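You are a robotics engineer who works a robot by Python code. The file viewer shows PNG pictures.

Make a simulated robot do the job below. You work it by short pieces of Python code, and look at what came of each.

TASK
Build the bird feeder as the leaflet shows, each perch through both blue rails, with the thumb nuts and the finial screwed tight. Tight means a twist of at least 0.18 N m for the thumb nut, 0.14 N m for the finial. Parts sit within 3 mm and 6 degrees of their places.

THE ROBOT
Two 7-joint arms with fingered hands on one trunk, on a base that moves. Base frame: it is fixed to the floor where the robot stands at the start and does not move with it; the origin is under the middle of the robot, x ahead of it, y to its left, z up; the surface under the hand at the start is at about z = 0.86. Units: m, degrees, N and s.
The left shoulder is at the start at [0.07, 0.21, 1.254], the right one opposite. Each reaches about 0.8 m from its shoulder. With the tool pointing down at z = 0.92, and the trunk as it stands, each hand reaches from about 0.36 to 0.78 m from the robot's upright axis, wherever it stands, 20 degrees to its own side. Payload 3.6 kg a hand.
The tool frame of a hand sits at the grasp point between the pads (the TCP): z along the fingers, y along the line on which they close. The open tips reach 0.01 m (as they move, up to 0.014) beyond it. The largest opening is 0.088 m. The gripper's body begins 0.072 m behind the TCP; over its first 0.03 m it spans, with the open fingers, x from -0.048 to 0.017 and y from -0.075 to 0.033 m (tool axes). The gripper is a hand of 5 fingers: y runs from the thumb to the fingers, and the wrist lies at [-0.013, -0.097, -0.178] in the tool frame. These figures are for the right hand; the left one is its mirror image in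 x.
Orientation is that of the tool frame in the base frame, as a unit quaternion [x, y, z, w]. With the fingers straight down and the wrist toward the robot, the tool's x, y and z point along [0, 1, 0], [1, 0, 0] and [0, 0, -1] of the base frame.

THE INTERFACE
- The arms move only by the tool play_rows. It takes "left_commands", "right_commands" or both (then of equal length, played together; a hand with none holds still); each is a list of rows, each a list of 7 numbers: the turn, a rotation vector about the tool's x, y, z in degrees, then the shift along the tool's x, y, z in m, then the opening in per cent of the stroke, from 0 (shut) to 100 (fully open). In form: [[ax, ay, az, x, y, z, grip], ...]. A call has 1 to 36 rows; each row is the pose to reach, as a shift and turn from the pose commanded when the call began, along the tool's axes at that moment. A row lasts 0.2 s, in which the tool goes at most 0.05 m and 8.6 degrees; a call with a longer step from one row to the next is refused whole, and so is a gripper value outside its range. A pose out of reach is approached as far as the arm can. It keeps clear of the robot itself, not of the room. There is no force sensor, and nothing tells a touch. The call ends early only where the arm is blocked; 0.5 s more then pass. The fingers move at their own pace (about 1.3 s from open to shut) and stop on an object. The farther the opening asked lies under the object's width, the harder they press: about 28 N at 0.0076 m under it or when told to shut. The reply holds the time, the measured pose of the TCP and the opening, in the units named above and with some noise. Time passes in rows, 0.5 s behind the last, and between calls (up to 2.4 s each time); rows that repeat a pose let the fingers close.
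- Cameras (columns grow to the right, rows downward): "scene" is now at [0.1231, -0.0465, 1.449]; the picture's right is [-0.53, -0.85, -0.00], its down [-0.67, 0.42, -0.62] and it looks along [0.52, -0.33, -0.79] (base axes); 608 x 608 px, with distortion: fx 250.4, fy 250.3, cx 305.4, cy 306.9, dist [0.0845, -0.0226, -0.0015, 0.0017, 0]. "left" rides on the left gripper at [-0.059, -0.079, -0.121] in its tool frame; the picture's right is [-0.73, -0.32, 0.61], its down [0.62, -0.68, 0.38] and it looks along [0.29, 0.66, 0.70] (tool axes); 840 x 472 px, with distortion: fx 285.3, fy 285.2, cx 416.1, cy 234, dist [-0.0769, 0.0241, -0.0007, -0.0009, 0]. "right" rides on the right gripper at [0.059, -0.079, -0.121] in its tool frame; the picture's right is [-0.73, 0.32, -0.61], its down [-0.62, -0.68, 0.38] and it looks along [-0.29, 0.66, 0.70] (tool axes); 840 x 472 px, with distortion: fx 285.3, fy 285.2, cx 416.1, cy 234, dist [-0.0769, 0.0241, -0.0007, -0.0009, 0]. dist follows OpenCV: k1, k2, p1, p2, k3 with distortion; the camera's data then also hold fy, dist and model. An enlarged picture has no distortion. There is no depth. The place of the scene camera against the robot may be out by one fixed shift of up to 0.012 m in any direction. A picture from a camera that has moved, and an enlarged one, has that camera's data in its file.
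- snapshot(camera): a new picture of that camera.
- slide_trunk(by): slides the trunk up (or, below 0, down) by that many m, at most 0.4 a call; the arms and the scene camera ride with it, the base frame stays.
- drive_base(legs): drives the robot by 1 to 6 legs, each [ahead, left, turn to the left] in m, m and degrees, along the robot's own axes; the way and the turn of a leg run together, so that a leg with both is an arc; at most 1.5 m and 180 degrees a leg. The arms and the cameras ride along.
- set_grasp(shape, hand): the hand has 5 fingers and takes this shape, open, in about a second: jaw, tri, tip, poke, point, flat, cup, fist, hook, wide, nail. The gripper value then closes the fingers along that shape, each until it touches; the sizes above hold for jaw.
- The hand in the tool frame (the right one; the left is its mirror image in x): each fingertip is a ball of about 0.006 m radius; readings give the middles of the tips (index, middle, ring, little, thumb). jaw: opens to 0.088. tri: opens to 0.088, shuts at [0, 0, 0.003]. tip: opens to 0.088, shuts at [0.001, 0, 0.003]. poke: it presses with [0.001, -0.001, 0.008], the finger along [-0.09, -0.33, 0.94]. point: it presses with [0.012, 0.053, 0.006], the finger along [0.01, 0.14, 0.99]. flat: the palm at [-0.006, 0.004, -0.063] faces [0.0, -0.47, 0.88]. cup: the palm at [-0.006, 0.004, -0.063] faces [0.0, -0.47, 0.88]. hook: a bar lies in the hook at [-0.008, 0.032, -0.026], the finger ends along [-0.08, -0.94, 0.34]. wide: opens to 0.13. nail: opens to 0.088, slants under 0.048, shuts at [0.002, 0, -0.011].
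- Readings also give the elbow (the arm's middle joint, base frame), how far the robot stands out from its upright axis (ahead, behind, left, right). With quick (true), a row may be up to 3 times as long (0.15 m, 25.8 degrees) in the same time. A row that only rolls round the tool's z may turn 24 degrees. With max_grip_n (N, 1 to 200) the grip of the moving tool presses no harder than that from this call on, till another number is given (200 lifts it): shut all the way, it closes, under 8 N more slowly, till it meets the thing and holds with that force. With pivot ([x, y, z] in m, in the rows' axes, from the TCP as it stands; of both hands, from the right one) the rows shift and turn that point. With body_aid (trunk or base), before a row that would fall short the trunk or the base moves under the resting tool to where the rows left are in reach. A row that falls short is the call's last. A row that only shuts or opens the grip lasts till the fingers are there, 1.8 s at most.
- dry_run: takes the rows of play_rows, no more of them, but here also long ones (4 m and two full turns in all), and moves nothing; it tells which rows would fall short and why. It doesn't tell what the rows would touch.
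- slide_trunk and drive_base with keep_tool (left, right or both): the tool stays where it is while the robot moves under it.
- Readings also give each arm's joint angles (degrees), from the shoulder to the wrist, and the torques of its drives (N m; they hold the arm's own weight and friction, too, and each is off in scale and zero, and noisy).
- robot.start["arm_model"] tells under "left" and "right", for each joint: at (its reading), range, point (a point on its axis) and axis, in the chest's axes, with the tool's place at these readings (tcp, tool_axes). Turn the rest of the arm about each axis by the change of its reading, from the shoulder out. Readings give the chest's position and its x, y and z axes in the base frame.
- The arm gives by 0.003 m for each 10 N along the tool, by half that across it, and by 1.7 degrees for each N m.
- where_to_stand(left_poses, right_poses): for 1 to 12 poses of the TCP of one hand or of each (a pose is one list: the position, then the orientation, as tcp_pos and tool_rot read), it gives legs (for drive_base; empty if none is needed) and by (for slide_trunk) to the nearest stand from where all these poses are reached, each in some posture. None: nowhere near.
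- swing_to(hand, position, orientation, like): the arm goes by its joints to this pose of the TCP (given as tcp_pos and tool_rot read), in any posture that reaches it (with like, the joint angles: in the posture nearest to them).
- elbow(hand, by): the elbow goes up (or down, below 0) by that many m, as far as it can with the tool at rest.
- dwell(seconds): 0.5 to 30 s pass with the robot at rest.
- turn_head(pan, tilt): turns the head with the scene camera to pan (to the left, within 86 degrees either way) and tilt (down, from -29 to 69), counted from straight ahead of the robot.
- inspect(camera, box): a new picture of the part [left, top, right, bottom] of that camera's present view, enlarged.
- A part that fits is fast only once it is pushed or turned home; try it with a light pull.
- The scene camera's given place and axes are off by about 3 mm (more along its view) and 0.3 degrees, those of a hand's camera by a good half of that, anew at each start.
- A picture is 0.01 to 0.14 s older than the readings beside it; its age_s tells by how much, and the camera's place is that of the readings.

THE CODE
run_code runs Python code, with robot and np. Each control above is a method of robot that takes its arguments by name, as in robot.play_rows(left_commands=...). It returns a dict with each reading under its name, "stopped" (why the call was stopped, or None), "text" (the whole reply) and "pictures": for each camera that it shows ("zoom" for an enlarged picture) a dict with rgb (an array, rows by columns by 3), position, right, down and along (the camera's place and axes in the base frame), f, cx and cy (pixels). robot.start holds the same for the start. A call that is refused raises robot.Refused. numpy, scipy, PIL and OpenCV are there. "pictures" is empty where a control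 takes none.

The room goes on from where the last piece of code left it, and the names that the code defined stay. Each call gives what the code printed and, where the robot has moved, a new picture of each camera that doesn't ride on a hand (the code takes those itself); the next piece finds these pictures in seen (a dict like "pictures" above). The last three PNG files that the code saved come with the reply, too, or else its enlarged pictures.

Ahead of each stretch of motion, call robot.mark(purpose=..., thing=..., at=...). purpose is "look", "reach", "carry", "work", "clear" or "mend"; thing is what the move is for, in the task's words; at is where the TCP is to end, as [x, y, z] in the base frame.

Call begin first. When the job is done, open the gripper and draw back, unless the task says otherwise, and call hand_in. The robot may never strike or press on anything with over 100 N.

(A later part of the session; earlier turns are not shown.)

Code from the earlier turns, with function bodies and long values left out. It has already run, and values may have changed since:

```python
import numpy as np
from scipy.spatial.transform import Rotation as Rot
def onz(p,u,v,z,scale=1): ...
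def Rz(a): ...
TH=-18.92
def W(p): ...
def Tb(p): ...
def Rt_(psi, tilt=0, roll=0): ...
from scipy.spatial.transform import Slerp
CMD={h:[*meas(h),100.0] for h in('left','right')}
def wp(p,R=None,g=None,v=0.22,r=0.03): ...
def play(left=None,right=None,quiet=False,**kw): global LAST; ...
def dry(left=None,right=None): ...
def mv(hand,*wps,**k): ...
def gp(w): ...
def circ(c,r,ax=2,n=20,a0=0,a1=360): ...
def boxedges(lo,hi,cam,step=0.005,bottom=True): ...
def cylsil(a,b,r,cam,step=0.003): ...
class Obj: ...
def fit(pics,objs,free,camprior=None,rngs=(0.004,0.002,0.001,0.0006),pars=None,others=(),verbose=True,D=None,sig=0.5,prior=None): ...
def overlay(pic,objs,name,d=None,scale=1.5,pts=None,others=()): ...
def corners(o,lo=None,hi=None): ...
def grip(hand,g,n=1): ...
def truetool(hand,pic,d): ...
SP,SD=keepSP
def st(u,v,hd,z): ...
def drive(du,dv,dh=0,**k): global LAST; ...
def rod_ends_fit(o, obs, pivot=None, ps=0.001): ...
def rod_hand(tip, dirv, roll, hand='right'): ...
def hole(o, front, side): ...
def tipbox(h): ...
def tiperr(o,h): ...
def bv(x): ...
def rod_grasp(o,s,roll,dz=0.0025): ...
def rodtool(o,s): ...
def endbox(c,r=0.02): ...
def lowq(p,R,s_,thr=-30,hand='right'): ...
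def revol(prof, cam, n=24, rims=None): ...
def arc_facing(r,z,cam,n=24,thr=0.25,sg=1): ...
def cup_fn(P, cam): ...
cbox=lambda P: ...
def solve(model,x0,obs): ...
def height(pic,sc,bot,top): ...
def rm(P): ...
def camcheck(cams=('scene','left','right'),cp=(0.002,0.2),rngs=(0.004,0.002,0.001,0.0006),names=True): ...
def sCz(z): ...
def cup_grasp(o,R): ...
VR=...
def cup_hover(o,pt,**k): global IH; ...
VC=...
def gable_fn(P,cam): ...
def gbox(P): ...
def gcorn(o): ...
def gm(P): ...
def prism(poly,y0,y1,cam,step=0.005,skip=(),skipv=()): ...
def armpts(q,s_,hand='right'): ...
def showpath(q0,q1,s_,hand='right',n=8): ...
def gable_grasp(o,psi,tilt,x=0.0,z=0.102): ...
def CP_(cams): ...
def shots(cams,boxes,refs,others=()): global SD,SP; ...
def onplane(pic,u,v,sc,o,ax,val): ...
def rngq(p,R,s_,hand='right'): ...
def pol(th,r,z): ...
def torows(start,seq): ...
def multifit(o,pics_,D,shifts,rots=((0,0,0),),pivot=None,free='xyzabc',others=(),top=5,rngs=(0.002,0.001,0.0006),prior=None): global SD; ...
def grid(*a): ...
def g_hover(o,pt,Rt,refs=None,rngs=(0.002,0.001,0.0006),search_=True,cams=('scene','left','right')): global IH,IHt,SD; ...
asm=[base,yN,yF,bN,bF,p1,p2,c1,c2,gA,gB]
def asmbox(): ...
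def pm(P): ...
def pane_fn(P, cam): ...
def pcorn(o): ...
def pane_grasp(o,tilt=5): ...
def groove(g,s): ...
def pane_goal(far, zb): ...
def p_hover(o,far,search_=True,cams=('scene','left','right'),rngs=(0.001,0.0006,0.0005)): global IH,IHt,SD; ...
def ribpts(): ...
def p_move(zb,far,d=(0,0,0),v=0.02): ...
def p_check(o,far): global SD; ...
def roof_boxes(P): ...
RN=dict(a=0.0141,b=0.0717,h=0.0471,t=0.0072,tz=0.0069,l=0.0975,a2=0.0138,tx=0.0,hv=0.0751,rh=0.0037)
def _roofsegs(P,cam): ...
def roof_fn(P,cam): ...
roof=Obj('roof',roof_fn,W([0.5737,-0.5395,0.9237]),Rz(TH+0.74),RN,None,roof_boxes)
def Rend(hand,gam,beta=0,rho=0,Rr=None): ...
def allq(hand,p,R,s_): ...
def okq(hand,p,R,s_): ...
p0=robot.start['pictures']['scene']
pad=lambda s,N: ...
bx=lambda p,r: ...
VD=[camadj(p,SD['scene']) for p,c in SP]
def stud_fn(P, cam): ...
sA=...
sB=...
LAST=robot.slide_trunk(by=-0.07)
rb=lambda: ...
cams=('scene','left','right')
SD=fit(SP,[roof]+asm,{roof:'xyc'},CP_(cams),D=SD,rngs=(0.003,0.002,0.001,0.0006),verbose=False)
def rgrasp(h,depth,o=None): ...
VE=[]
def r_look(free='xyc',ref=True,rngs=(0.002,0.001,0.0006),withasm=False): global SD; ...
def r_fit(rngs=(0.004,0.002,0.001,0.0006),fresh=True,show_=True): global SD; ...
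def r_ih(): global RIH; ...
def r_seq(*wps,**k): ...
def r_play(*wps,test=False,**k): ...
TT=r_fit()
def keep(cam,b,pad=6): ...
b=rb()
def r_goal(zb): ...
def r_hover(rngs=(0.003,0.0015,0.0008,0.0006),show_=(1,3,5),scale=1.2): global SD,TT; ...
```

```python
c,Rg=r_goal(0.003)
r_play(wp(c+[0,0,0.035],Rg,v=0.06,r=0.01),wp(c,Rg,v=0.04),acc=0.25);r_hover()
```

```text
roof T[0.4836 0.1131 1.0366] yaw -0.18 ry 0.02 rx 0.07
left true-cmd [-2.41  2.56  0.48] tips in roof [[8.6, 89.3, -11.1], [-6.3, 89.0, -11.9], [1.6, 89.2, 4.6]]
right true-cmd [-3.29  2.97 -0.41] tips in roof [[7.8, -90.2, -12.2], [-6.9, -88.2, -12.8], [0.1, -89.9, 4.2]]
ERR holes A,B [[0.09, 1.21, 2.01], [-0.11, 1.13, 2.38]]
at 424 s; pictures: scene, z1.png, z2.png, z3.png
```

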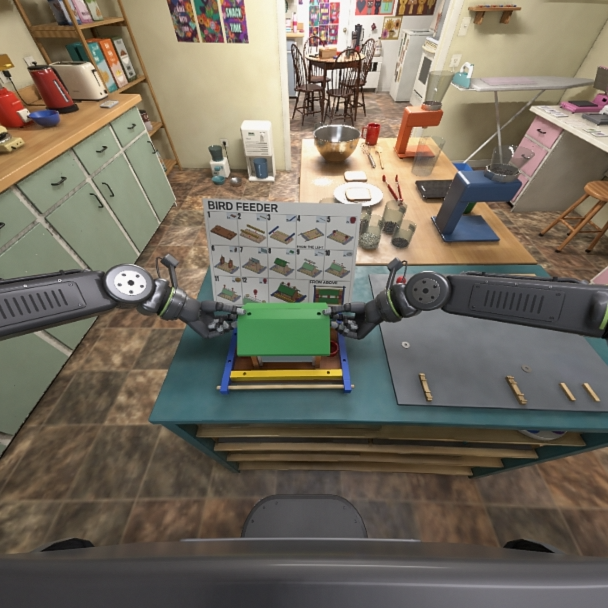

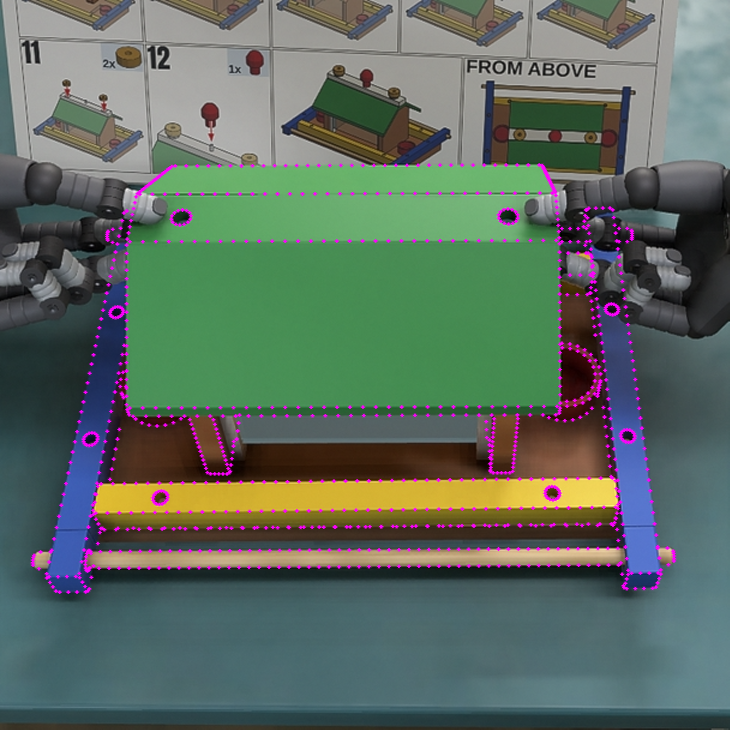

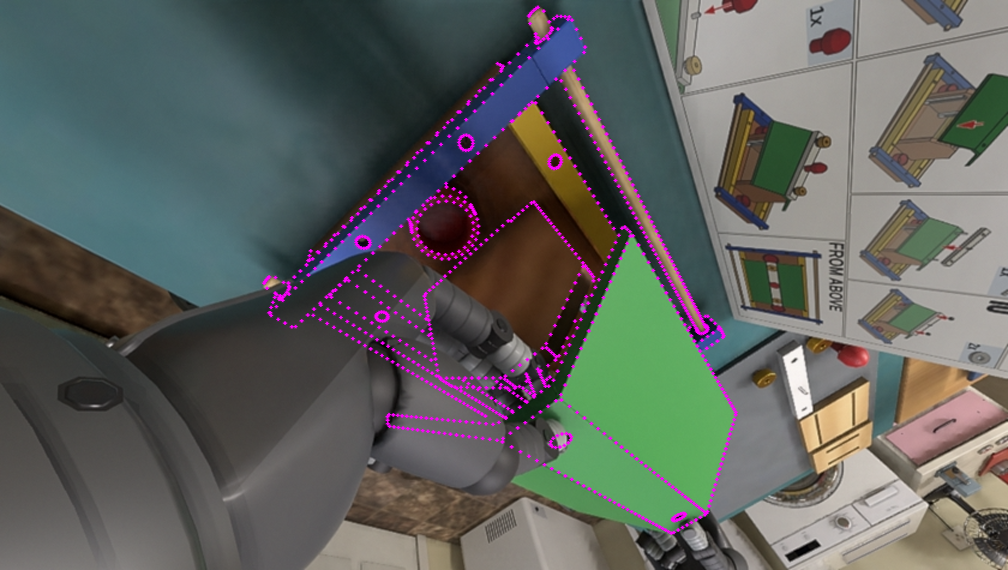

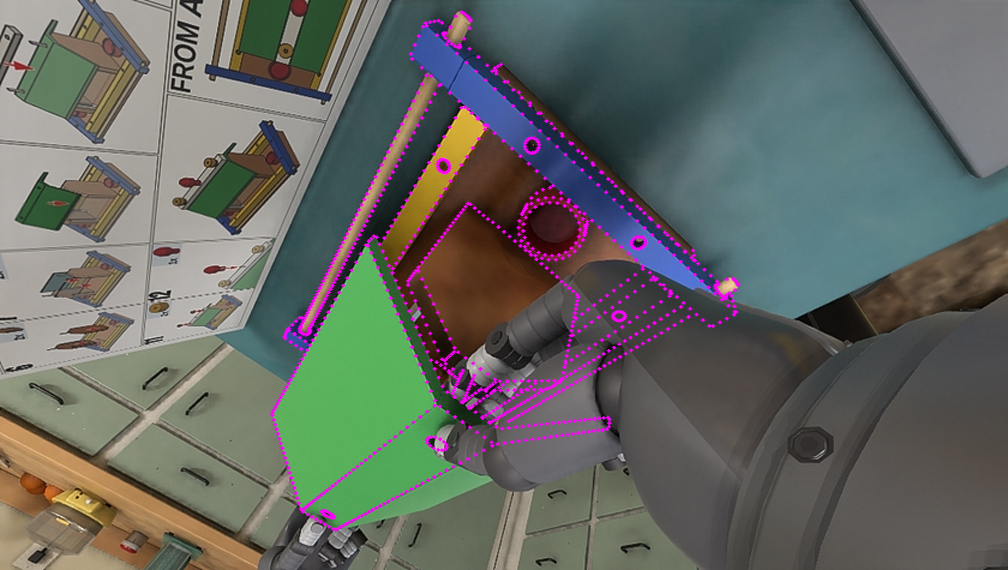

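```python
r_play(wp(roof.p+W([0,-0.0009,-0.0004]),roof.R,v=0.01),acc=0.25);r_hover(show_=(1,))
```

```text
roof T[0.4834 0.1132 1.0363] yaw -0.15 ry -0.00 rx 0.03
left true-cmd [-2.52  3.5   0.63] tips in roof [[8.7, 89.3, -11.1], [-6.2, 89.0, -11.9], [1.7, 89.2, 4.6]]
right true-cmd [-3.32  3.86 -0.08] tips in roof [[7.9, -90.2, -12.1], [-6.8, -88.3, -12.7], [0.1, -89.9, 4.3]]
ERR holes A,B [[-0.08, 1.24, 1.75], [-0.19, 1.16, 2.21]]
at 424 s; pictures: scene, z1.png
```

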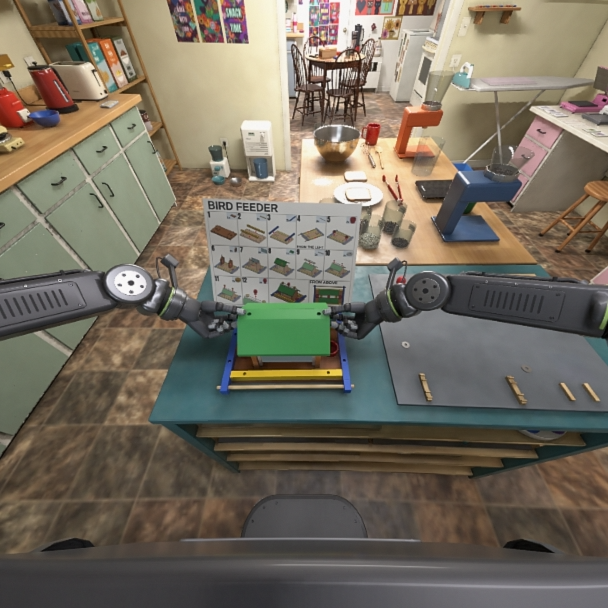

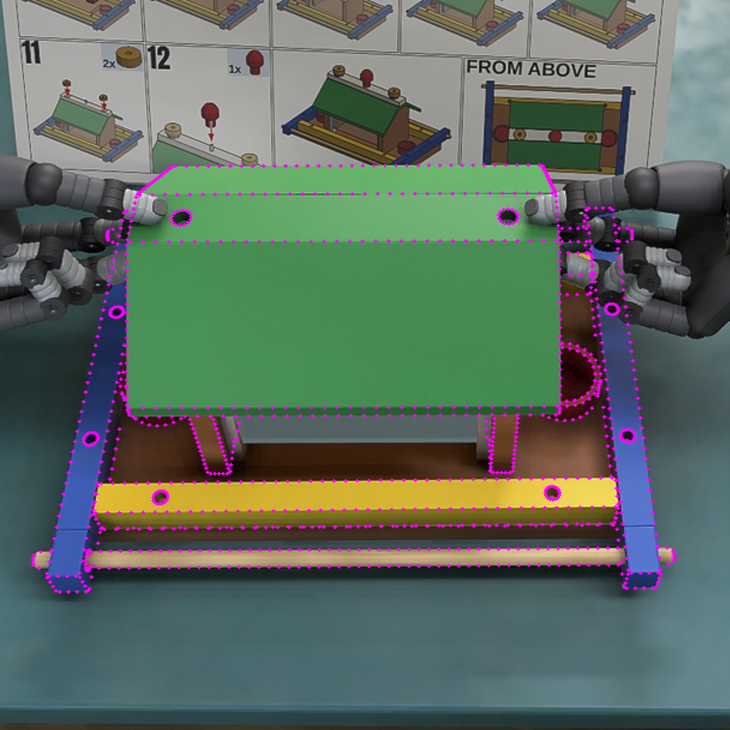

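```python
r_play(wp(roof.p+W([0,-0.0011,-0.0003]),roof.R,v=0.01),acc=0.25);r_hover(show_=(1,))
```

```text
roof T[0.4837 0.1117 1.0361] yaw -0.14 ry -0.03 rx 0.28
left true-cmd [-2.23  3.21  1.03] tips in roof [[8.6, 89.4, -11.2], [-6.3, 89.0, -12.0], [1.4, 88.3, 4.9]]
right true-cmd [-3.04  3.38 -0.49] tips in roof [[7.8, -90.4, -12.2], [-6.9, -88.4, -12.8], [0.1, -90.0, 4.2]]
ERR holes A,B [[0.22, -0.22, 1.83], [0.13, -0.3, 1.64]]
at 425 s; pictures: scene, z1.png
```

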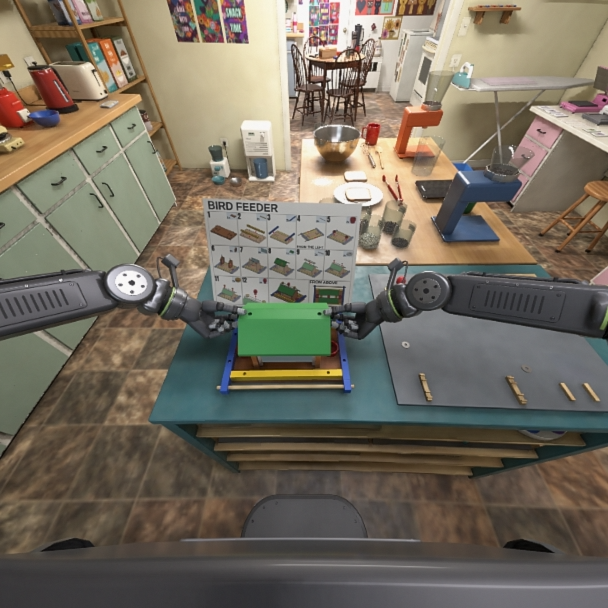

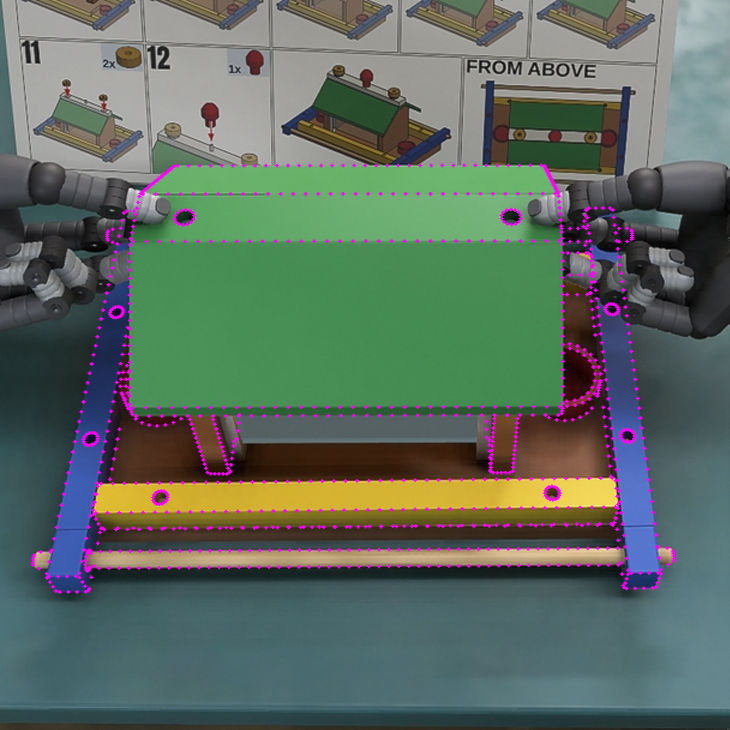

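```python
r_play(wp(roof.p+W([0,0,-0.007]),roof.R,v=0.012),acc=0.25);r_hover(show_=(0,))
```

```text
roof T[0.4837 0.1119 1.0294] yaw -0.49 ry -0.88 rx 0.43
left true-cmd [-1.87  3.49  1.28] tips in roof [[9.3, 90.1, -12.2], [-6.6, 89.0, -12.2], [1.3, 88.4, 4.6]]
right true-cmd [-3.42  3.63 -0.43] tips in roof [[7.8, -90.3, -12.3], [-6.9, -88.4, -12.7], [0.3, -90.0, 4.2]]
ERR holes A,B [[0.79, 0.01, -4.66], [-0.19, -0.06, -5.25]]
at 426 s; pictures: scene, z1.png
```

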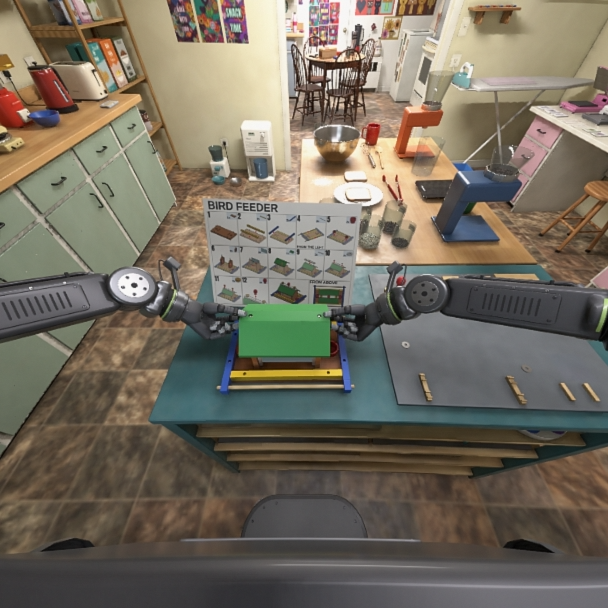

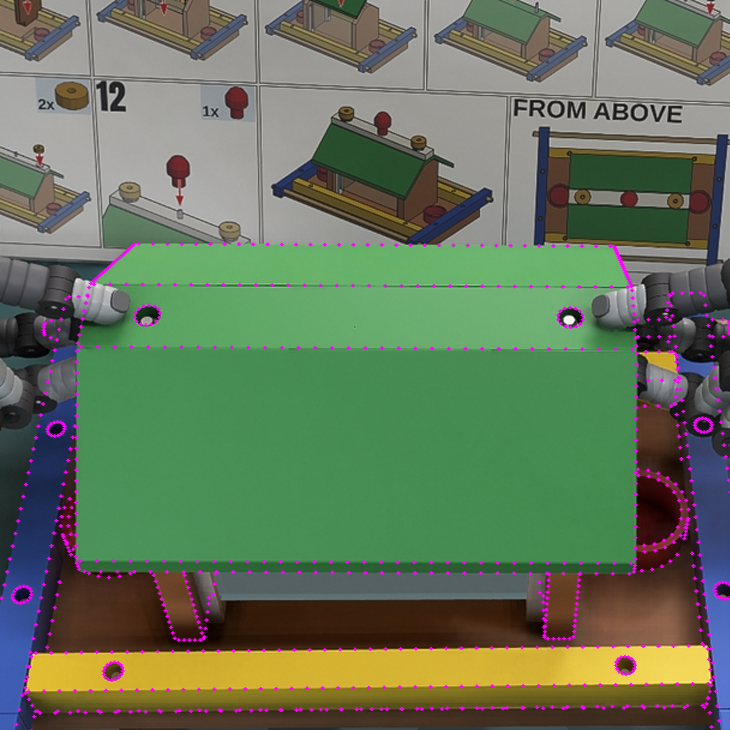

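```python
c,Rg=r_goal(-0.029)
r_play(wp(c,Rg,v=0.025),acc=0.25);r_hover(show_=(0,3,5));print(LAST['left_joint torques'],LAST['right_joint torques'])
```

```text
roof T[0.4842 0.1118 1.0054] yaw -0.04 ry -0.10 rx -0.58
left true-cmd [-1.3   3.2   0.47] tips in roof [[9.4, 90.1, -12.1], [-6.6, 89.0, -12.2], [2.5, 89.1, 3.4]]
right true-cmd [-2.65  3.43  0.57] tips in roof [[7.8, -90.2, -12.3], [-6.9, -88.3, -12.7], [0.3, -90.0, 4.2]]
ERR holes A,B [[0.58, -0.21, -29.95], [0.75, -0.29, -27.89]]
[9.16, -0.45, 5.92, 1.71, 0.47, 0.35, -0.02] [16.18, -0.53, 4.49, 0.95, 0.2, 0.36, -0.04]
at 427 s; pictures: scene, z1.png, z2.png, z3.png
```

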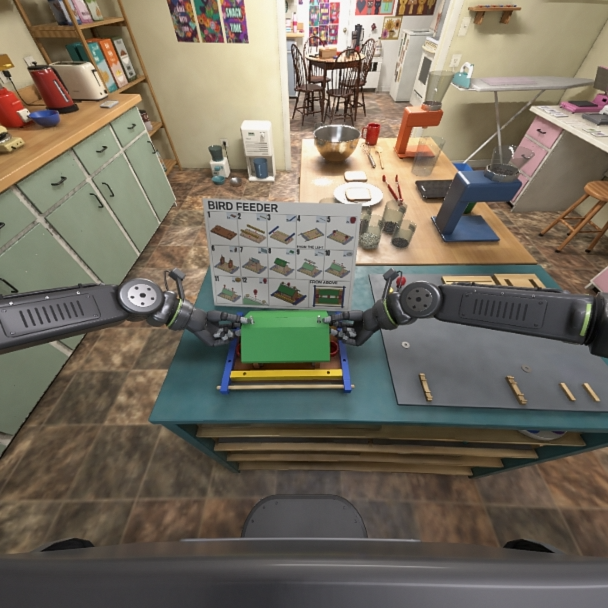

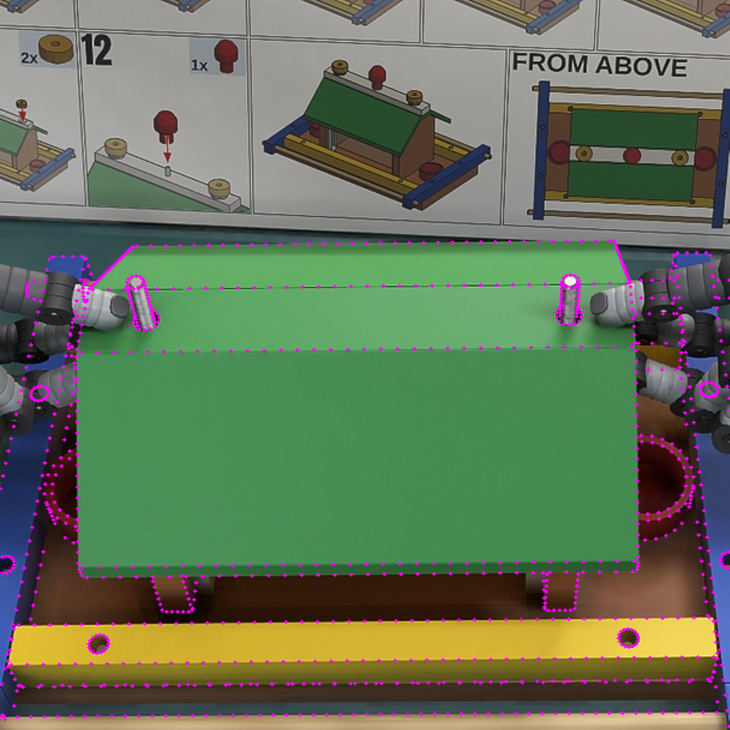

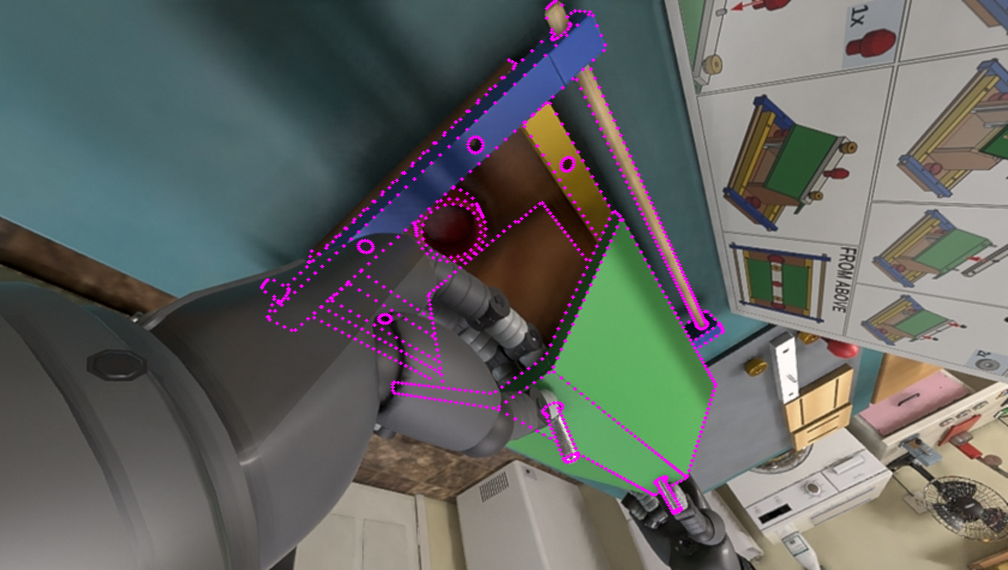

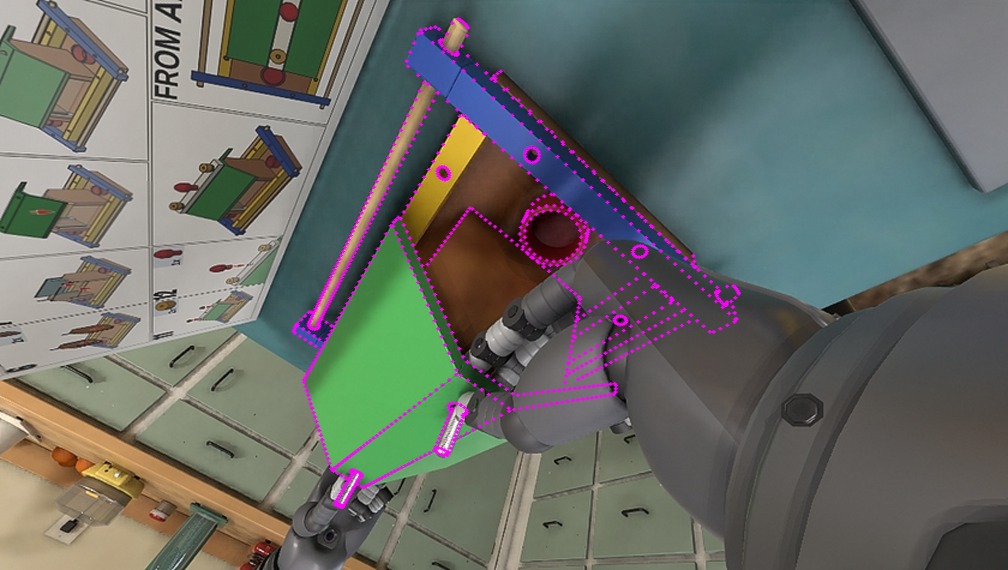

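```python
Rg2=Slerp([0,1],Rot.from_matrix([roof.R,Rg]))(0.5).as_matrix()
r_play(wp(roof.p+W([-0.0003,0,-0.0048]),Rg2,v=0.01),acc=0.25);r_hover(show_=());print(LAST['left_joint torques'],LAST['right_joint torques'])
robot.mark(purpose="clear",thing="roof",at=[float(x) for x in CMD['right'][0]+W([0,-0.05,0])])
r=play(left=grip('left',gp(0.026),1),right=grip('right',gp(0.026),1),quiet=True);print(LAST['left_opening'],LAST['right_opening']);r_hover(show_=(0,3,5))
```

```text
roof T[0.4832 0.1119 1.0015] yaw -0.59 ry -0.03 rx 0.06
left true-cmd [-1.21  3.33  1.4 ] tips in roof [[9.4, 90.1, -12.6], [-5.9, 88.4, -10.9], [2.5, 89.1, 2.9]]
right true-cmd [-3.66  3.31  0.67] tips in roof [[7.1, -90.4, -12.3], [-6.4, -88.8, -13.0], [-0.6, -89.2, 3.1]]
ERR holes A,B [[0.25, 0.01, -33.02], [-1.01, -0.07, -32.63]]
[9.06, -0.83, 4.68, 0.78, 0.19, 0.15, 0.02] [14.99, -0.17, 4.07, 0.98, 0.14, 0.1, -0.11]
0.0267 0.0254
roof T[0.4832 0.1121 1.0016] yaw -0.58 ry -0.02 rx 0.03
left true-cmd [-1.2   2.67  0.6 ] tips in roof [[9.2, 91.7, -25.7], [-5.9, 89.8, -26.2], [1.4, 87.2, 12.7]]
right true-cmd [-3.4   3.77  0.65] tips in roof [[8.2, -91.2, -26.8], [-5.8, -90.6, -26.8], [0.6, -90.0, 12.0]]
ERR holes A,B [[0.26, 0.17, -33.0], [-0.99, 0.1, -32.52]]
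at 430 s; pictures: scene, z1.png, z2.png, z3.png
```

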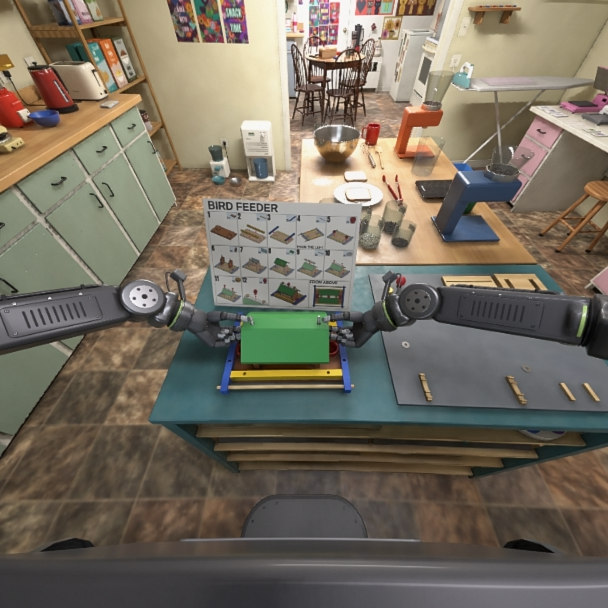

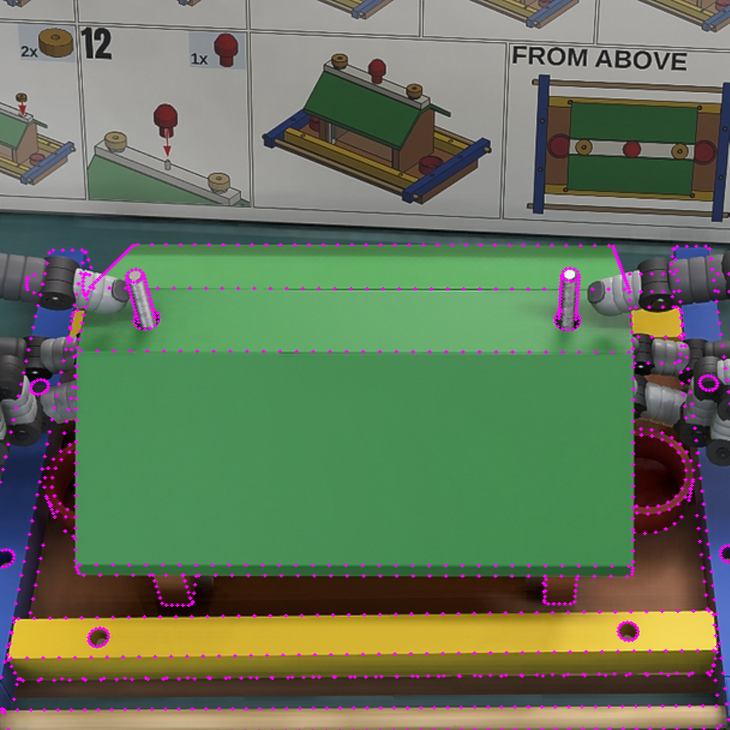

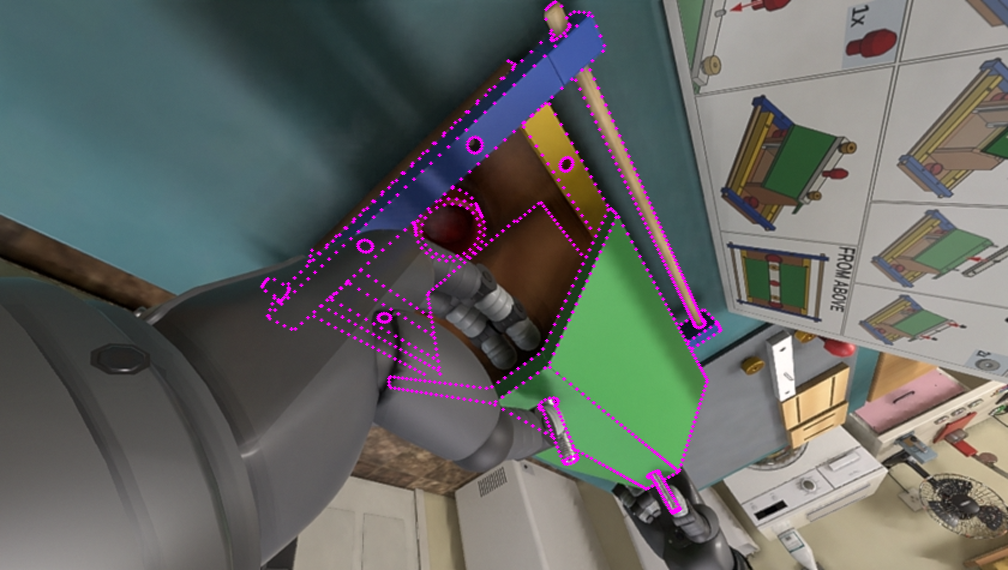

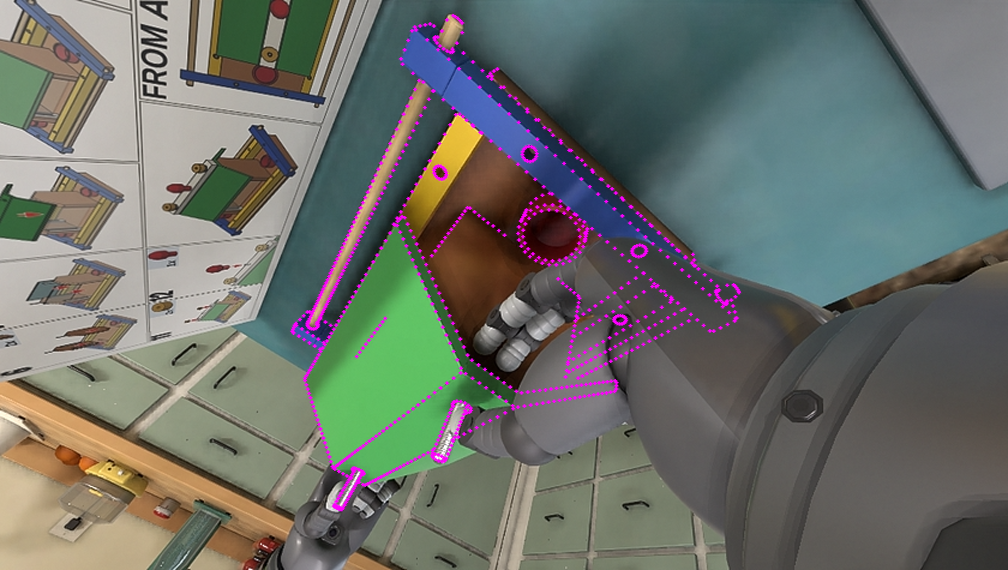

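```python
asm.append(roof)
def bar_fn(P,cam): # origin: middle of the top face
    o=boxedges([-P['w'],-P['l'],-P['h']],[P['w'],P['l'],0],cam,0.004)
    if cam[2]>0.01: o+=[circ([0,s*P['hv'],0],P['rh'],n=14) for s in(1,-1)]+[circ([0,0,P['L']],P['r'],n=10)]
    return o+cylsil([0,0,0],[0,0,P['L']],P['r'],cam,0.002)
def nut_fn(P,cam): # origin: middle of the top face
    return [circ([0,0,0],P['r'],n=24),circ([0,0,0],P['ri'],n=12),arc_facing(P['r'],-P['h'],cam,24)]+cylsil([0,0,-P['h']],[0,0,0],P['r'],cam,0.002)
def wash_fn(P,cam):
    return [circ([0,0,0],P['r'],n=24),circ([0,0,0],P['ri'],n=14),arc_facing(P['r'],-P['h'],cam,24,thr=0.5)]
bar=Obj('bar',bar_fn,W([0.6645,-0.2685,0.882]),Rz(TH-1.1),dict(w=0.011,l=0.097,h=0.012,hv=0.075,rh=0.0044,r=0.0025,L=0.012),None,lambda P:[([-P['w'],-P['l'],-P['h']],[P['w'],P['l'],0])])
nbx=lambda P:[([-P['r']*.8,-P['r']*.8,-P['h']],[P['r']*.8,P['r']*.8,0])]
t1=Obj('nut1',nut_fn,W([0.627,-0.197,0.883]),Rz(TH),dict(r=0.0128,ri=0.0035,h=0.013),None,nbx)
t2=Obj('nut2',nut_fn,W([0.70,-0.197,0.883]),Rz(TH),dict(r=0.0128,ri=0.0035,h=0.013),None,nbx)
def tp(p,uv,z,sc=1): return Tb(onz(p,*uv,z,sc)).round(4)
print([tp(VD[2],uv,0.882,1.4) for uv in((217,439),(660,523),(439,484),(158,403),(148,452),(730,510),(726,565))],tp(VD[2],(213,523),0.883,1.4),tp(VD[2],(239,361),0.883,1.4),tp(VD[2],(354,357),0.87,1.4))
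print(tp(VE[1],(289,316),0.8715),tp(VE[2],(286,314),0.8715))
for j,v in enumerate((VD[2],VE[3],VR[0])): overlay(v,[bar,t1,t2],f'z{j+1}.png',scale=1.3)
```

```text
[array([ 0.6642, -0.196 ,  0.882 ]), array([ 0.6605, -0.3459,  0.882 ]), array([ 0.6611, -0.2722,  0.882 ]), array([ 0.6759, -0.1738,  0.882 ]), array([ 0.6533, -0.1736,  0.882 ]), array([ 0.6713, -0.3689,  0.882 ]), array([ 0.6475, -0.3676,  0.882 ])] [ 0.6269 -0.1992  0.883 ] [ 0.7005 -0.1991  0.883 ] [ 0.7232 -0.2397  0.87  ]
[ 0.5054 -0.204   0.8715] [ 0.4397 -0.4736  0.8715]
at 430 s; pictures: z1.png, z2.png, z3.png
```

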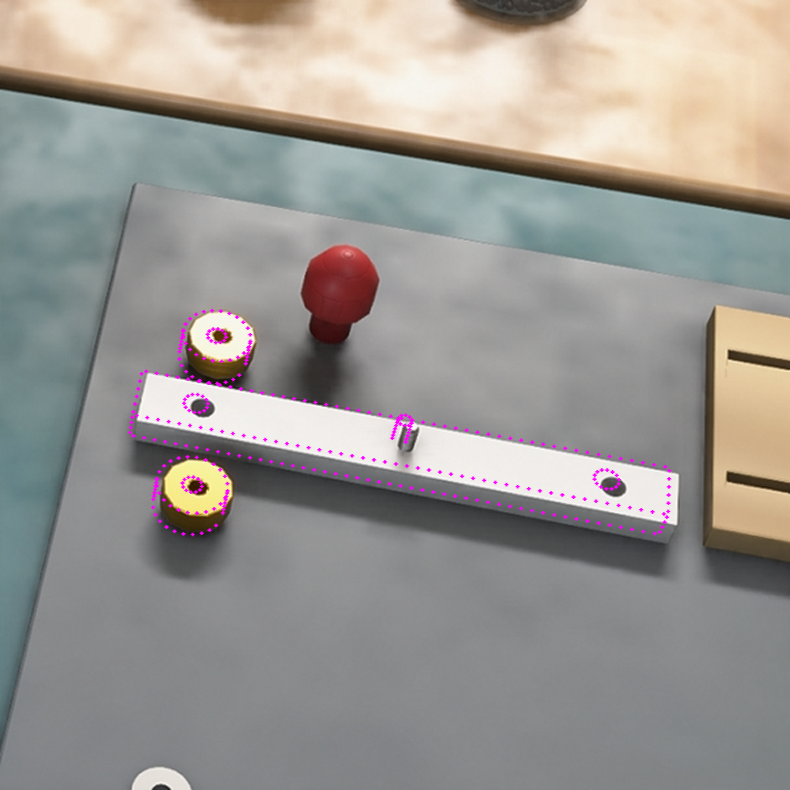

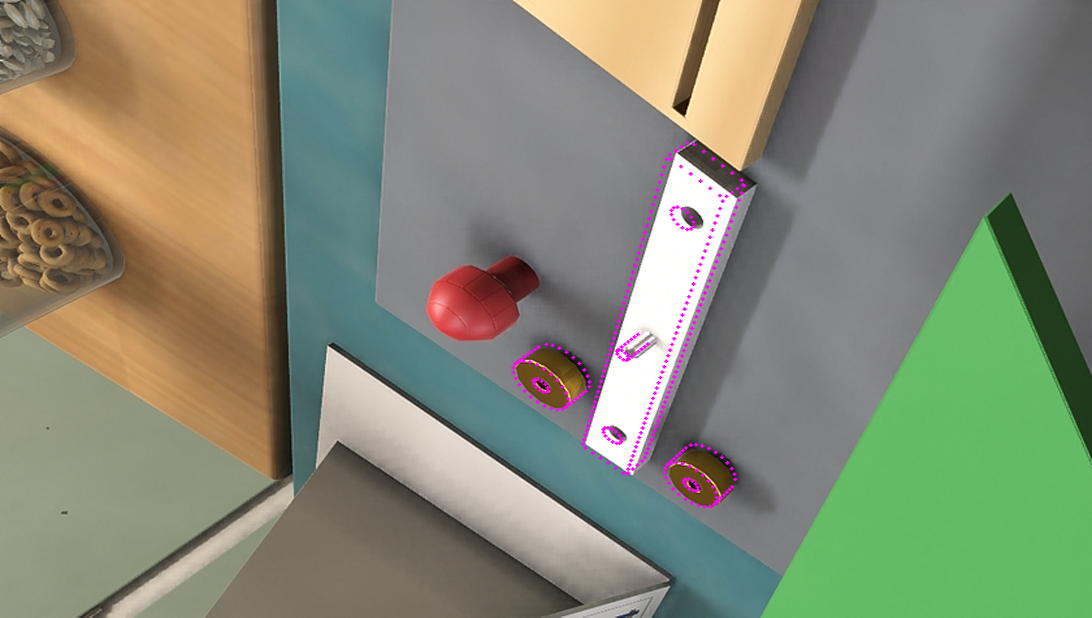

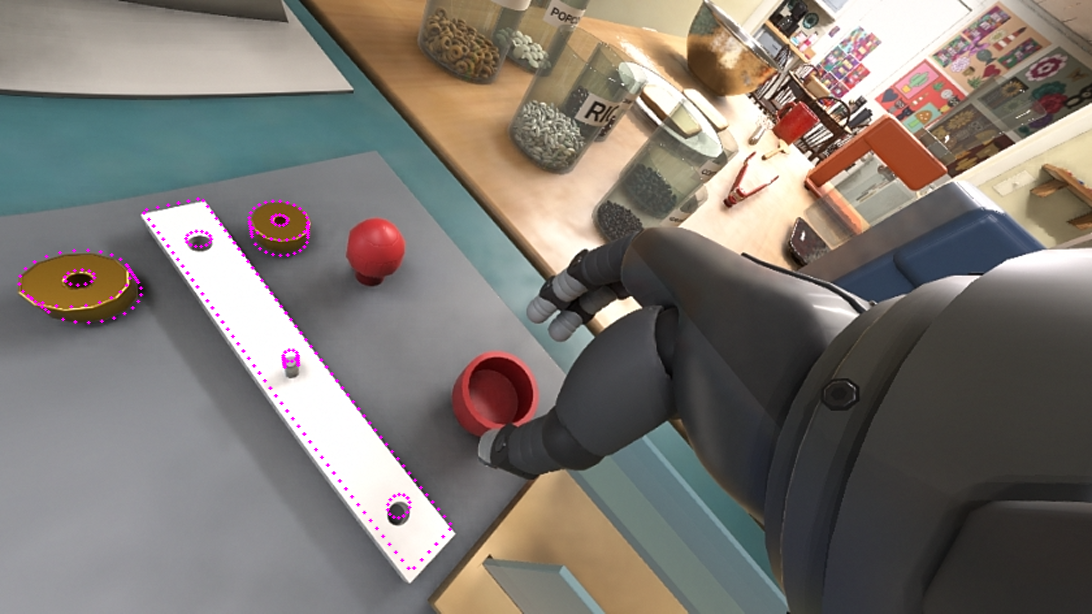

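```python
bar.p=W([0.6625,-0.271,0.881]);bar.R=Rz(TH-1.4);bar.par.update(w=0.012,h=0.011,l=0.0977)
t1.p=W([0.6269,-0.199,0.883]);t2.p=W([0.7005,-0.199,0.883])
PV=[(VD[2],'a'),(VE[3],'b'),(VR[0],'c'),(VE[0],'d'),(VC[3],'e')];cpv={g:(0.0015,0.15) for p,g in PV}
D=fit(PV,[bar,t1,t2],{bar:'xyzc',t1:'xyz',t2:'xyz'},cpv,rngs=(0.003,0.002,0.001),verbose=False)
D=fit(PV,[bar,t1,t2],{bar:'xyzc',t1:'xyz',t2:'xyz'},cpv,D=D,rngs=(0.0015,0.001,0.0006),pars={bar:['w','l','h','rh','r','L'],t1:['r','ri','h'],t2:['r','ri','h']})
for j,(v,g) in enumerate(PV[:3]): overlay(v,[bar,t1,t2],f'z{j+1}.png',D[g],scale=1.3)
PVD=D
```

```text
a bar 223 / 224 med px 0.06;   a nut1 19 / 56 med px 0.83;   a nut2 42 / 62 med px 0.62;   b bar 234 / 235 med px 0.05;   b nut1 39 / 56 med px 0.49;   b nut2 46 / 62 med px 0.55;   c bar 166 / 166 med px 0.09;   c nut1 12 / 56 med px 0.82;   c nut2 46 / 62 med px 0.59;   d bar 194 / 235 med px 0.11;   d nut1 14 / 56 med px 1.02;   d nut2 33 / 63 med px 0.52;   e bar 223 / 224 med px 0.07;   e nut1 10 / 56 med px 1.33;   e nut2 42 / 62 med px 0.57;
bar T[ 0.6631 -0.2709  0.8814] yaw -1.53 ry 0.00 rx 0.00 {'w': np.float64(0.01193), 'l': np.float64(0.09781), 'h': np.float64(0.01141), 'rh': np.float64(0.00436), 'r': np.float64(0.00321), 'L': np.float64(0.00997)}
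nut1 T[ 0.6263 -0.199   0.883 ] yaw 0.00 ry 0.00 rx 0.00 {'r': np.float64(0.01261), 'ri': np.float64(0.004), 'h': np.float64(0.00907)}
nut2 T[ 0.6999 -0.1984  0.8832] yaw 0.00 ry 0.00 rx 0.00 {'r': np.float64(0.01241), 'ri': np.float64(0.0076), 'h': np.float64(0.01403)}
  cam a [-0.22  0.07  0.18] [-0.03  -0.016  0.058]
  cam b [ 0.21 -0.24  0.78] [-0.055 -0.087  0.007]
  cam c [-0.21 -0.17 -0.17] [ 0.001  0.008 -0.013]
  cam d [ 0.38  0.37 -0.5 ] [-0.009 -0.021  0.012]
  cam e [-0.16 -0.02 -0.29] [ 0.057 -0.014 -0.069]
  sd [0.32 0.3  0.33 0.46 0.33 0.32 0.37 0.34 0.32 0.35 0.01 0.04]
at 430 s; pictures: z1.png, z2.png, z3.png
```

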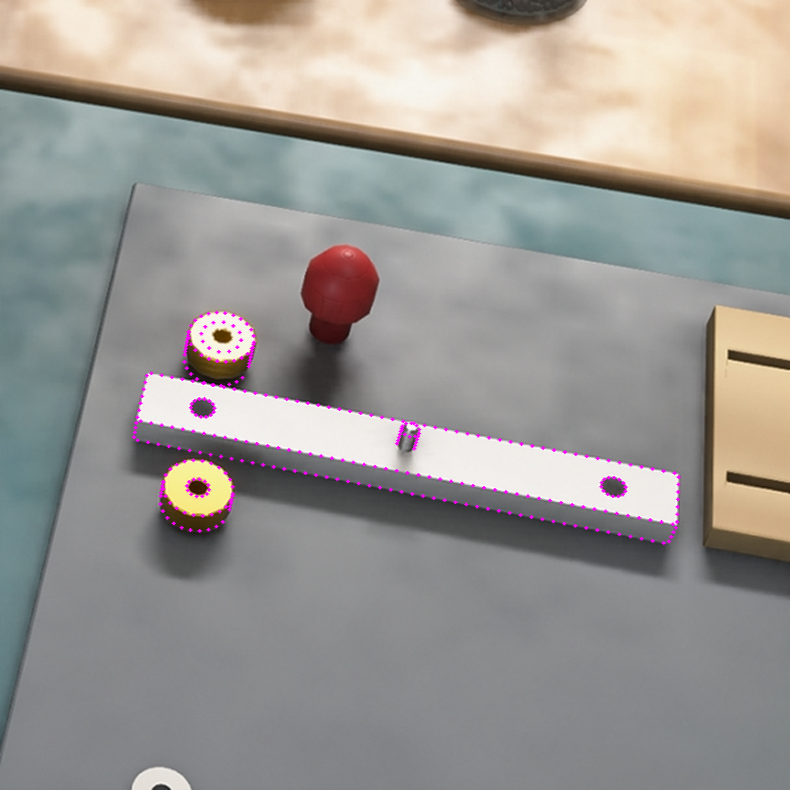

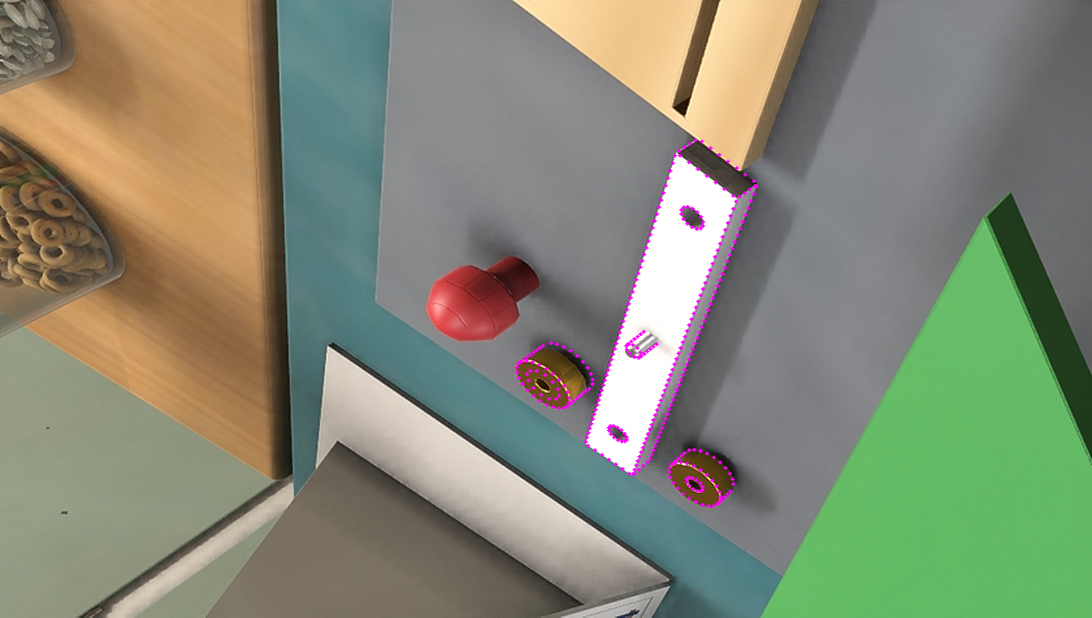

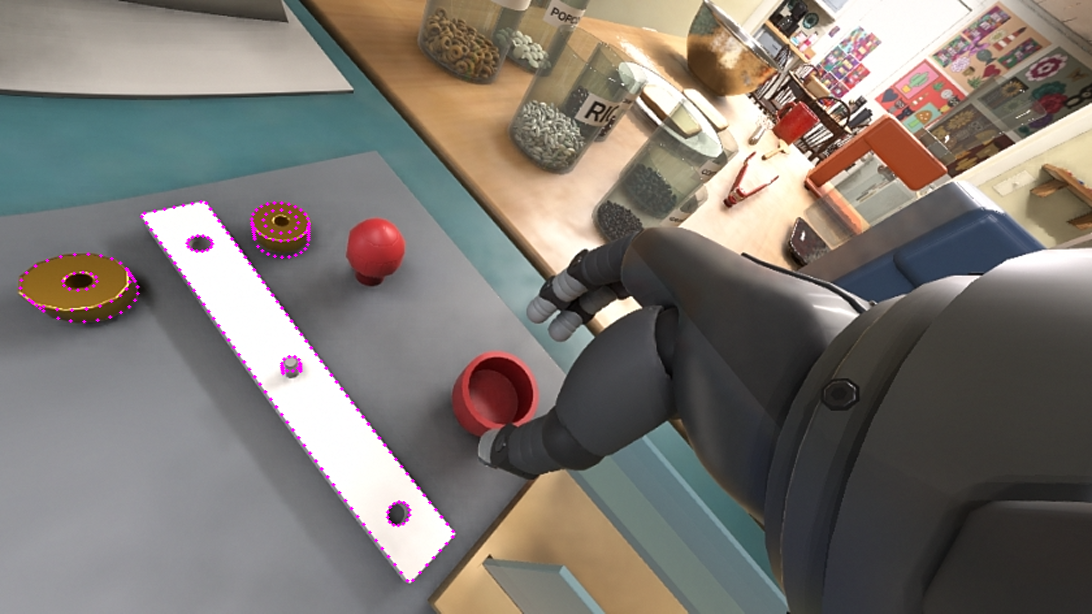

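```python
for h in('left','right'): CMD[h][0],CMD[h][1]=TT[h][0].copy(),TT[h][1].copy()
bar.par.update(r=0.003,L=0.011)
sD=st(0.0119,0.0723,-0.08,1.26)
PL,RL,_=CMD['left'];PR,RR,_=CMD['right']
pl=W([0.39,0.35,1.03]);Rl=Rend('left',5,-10)
sl=mv('left',wp(PL+W([0,0.045,0]),v=0.1,r=0.02),wp(pl,Rl,v=0.12))
pb=bar.w([0,0,-0.0044+0.003]);Rbar=Rt_(-1.53)
sr=mv('right',wp(PR+W([0,-0.05,0]),v=0.1,r=0.025),wp(W([0.60,-0.22,1.01]),Slerp([0,1],Rot.from_matrix([RR,Rbar]))(0.8).as_matrix(),r=0.06),wp(pb+[0,0,0.04],Rbar,gp(0.038)))
N=max(len(sl),len(sr));print(len(sl),len(sr));r=dry(left=pad(sl,N),right=pad(sr,N))
def handbox(h,p,R):
    sg=1 if h=='right' else -1
    X=np.array([[sg*x,y,z] for x in(-0.048,0.02) for y in(-0.05,0.045) for z in(-0.109,0.009)]+[[sg*0.059,-0.079,-0.121],[-sg*0.013,-0.097,-0.178]]);return np.array([Tb(x) for x in p+X@R.T])
for p,R,_ in sr[::2]:
    X=handbox('right',p,R);print(Tb(p).round(3),'vmax',X[:,1].max().round(3),'zmin',X[:,2].min().round(3),'cam',X[-2].round(2),'wrist',X[-1].round(2))
```

```text
10 20
every row is in reach
left fingertips at the last pose, as now bent (base frame): [[0.488, 0.198, 1.011], [0.474, 0.202, 1.011], [0.473, 0.257, 1.026], [0.465, 0.264, 1.027], [0.482, 0.208, 1.049]]
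right fingertips at the last pose, as now bent (base frame): [[0.562, -0.471, 0.915], [0.557, -0.484, 0.916], [0.528, -0.489, 0.965], [0.524, -0.498, 0.971], [0.523, -0.464, 0.917]]
[0.483 0.007 0.994] vmax 0.024 zmin 0.948 cam [ 0.53 -0.11  1.08] wrist [ 0.46 -0.16  1.1 ]
[ 0.487 -0.031  0.994] vmax -0.014 zmin 0.949 cam [ 0.54 -0.15  1.08] wrist [ 0.46 -0.2   1.1 ]
[ 0.5   -0.058  0.996] vmax -0.037 zmin 0.945 cam [ 0.55 -0.16  1.11] wrist [ 0.48 -0.21  1.13]
[ 0.518 -0.087  0.999] vmax -0.059 zmin 0.944 cam [ 0.57 -0.16  1.13] wrist [ 0.5  -0.22  1.15]
[ 0.537 -0.117  1.001] vmax -0.082 zmin 0.946 cam [ 0.58 -0.16  1.15] wrist [ 0.52 -0.23  1.17]
[ 0.555 -0.147  1.004] vmax -0.109 zmin 0.953 cam [ 0.58 -0.16  1.16] wrist [ 0.53 -0.24  1.18]
[ 0.574 -0.177  1.006] vmax -0.139 zmin 0.962 cam [ 0.58 -0.16  1.16] wrist [ 0.54 -0.24  1.19]
[ 0.592 -0.204  1.002] vmax -0.168 zmin 0.968 cam [ 0.57 -0.17  1.15] wrist [ 0.54 -0.25  1.19]
[ 0.623 -0.238  0.976] vmax -0.187 zmin 0.954 cam [ 0.57 -0.19  1.11] wrist [ 0.55 -0.26  1.16]
[ 0.658 -0.267  0.927] vmax -0.206 zmin 0.917 cam [ 0.58 -0.21  1.05] wrist [ 0.56 -0.28  1.11]
at 430 s; pictures: scene
```

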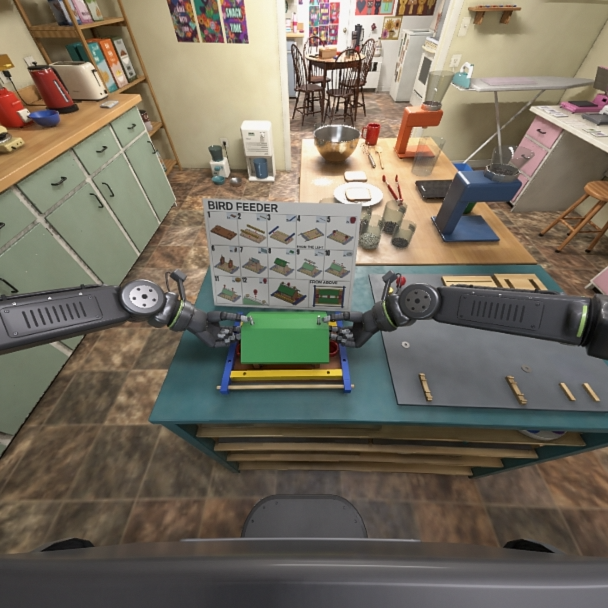

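```python
robot.mark(purpose="reach",thing="ridge bar",at=[float(x) for x in pb])
r=play(left=sl,right=sr)
bb=lambda:corners(bar,[-0.015,-0.1,-0.012],[0.015,0.1,0.012])
sm=bx(W([0.68,-0.25,0.885]),np.array([0.06,0.1,0.02]))
hb=bx(W([0.4835,0.1128,0.99]),np.array([0.05,0.1,0.05]))
shots(cams,{'scene':[sm,asmbox()],'left':[hb,asmbox()],'right':[sm]},asm)
SD=fit(SP,[bar]+asm+[sA,sB],{bar:'xyc',roof:'xyzabc',sA:'xy',sB:'xy'},CP_(cams),D=SD,rngs=(0.003,0.0015,0.0008,0.0006),verbose=False);print(bar,roof,sA,sB,sep='\n')
for j,i in enumerate((1,2,4)): overlay(SP[i][0],asm+[bar,sA,sB],f'z{j+1}.png',SD[SP[i][1]],scale=1.2)
def tips(o,h='right'):
    z=[p for p,g in SP if g==h][0];p,R=truetool(h,z,SD[h]);TT[h]=(p,R);x=o.loc(p+np.array(LAST[h+'_fingertips'])[[0,1,4]]@R.T)*1000
    print('true-cmd',(Tb(p-CMD[h][0])*1000).round(2),'tips in',o.name,x.round(1).tolist());return x
tips(bar)
```

```text
t 435.5 stopped: None
  left T [0.3896 0.3513 1.0292] err mm [-0.4  1.3 -0.8] deg [-0.45  0.36  0.35] open 0.0268 q [69.4, 89.3, -100.6, 104.8, 156.6, -57.9, 70.1] tq [5.03, 3.48, 5.88, 1.1, 0.6, -0.09, 0.0]
  right T [ 0.6655 -0.2678  0.9198] err mm [ 2.4  3.2 -0.2] deg [ 0.25 -0.04 -0.33] open 0.0362 q [83.8, 45.9, -112.2, 66.0, 73.0, -30.7, 37.9] tq [19.74, 1.62, 3.95, -1.17, -0.06, 0.29, -0.03]
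bar T[ 0.6627 -0.2706  0.8814] yaw -1.57 ry 0.00 rx 0.00
roof T[0.4833 0.1121 1.0016] yaw -0.65 ry 0.05 rx -0.08
studA T[0.4839 0.1858 1.0272] yaw -0.68 ry 0.03 rx 0.21
studB T[0.4831 0.0373 1.0267] yaw 179.99 ry 0.11 rx -0.10
true-cmd [ 1.45  0.84 -0.58] tips in bar [[26.9, 7.4, 34.5], [26.5, -6.4, 35.0], [-23.9, 0.9, 35.9]]
at 436 s; pictures: scene, z1.png, z2.png, z3.png
```

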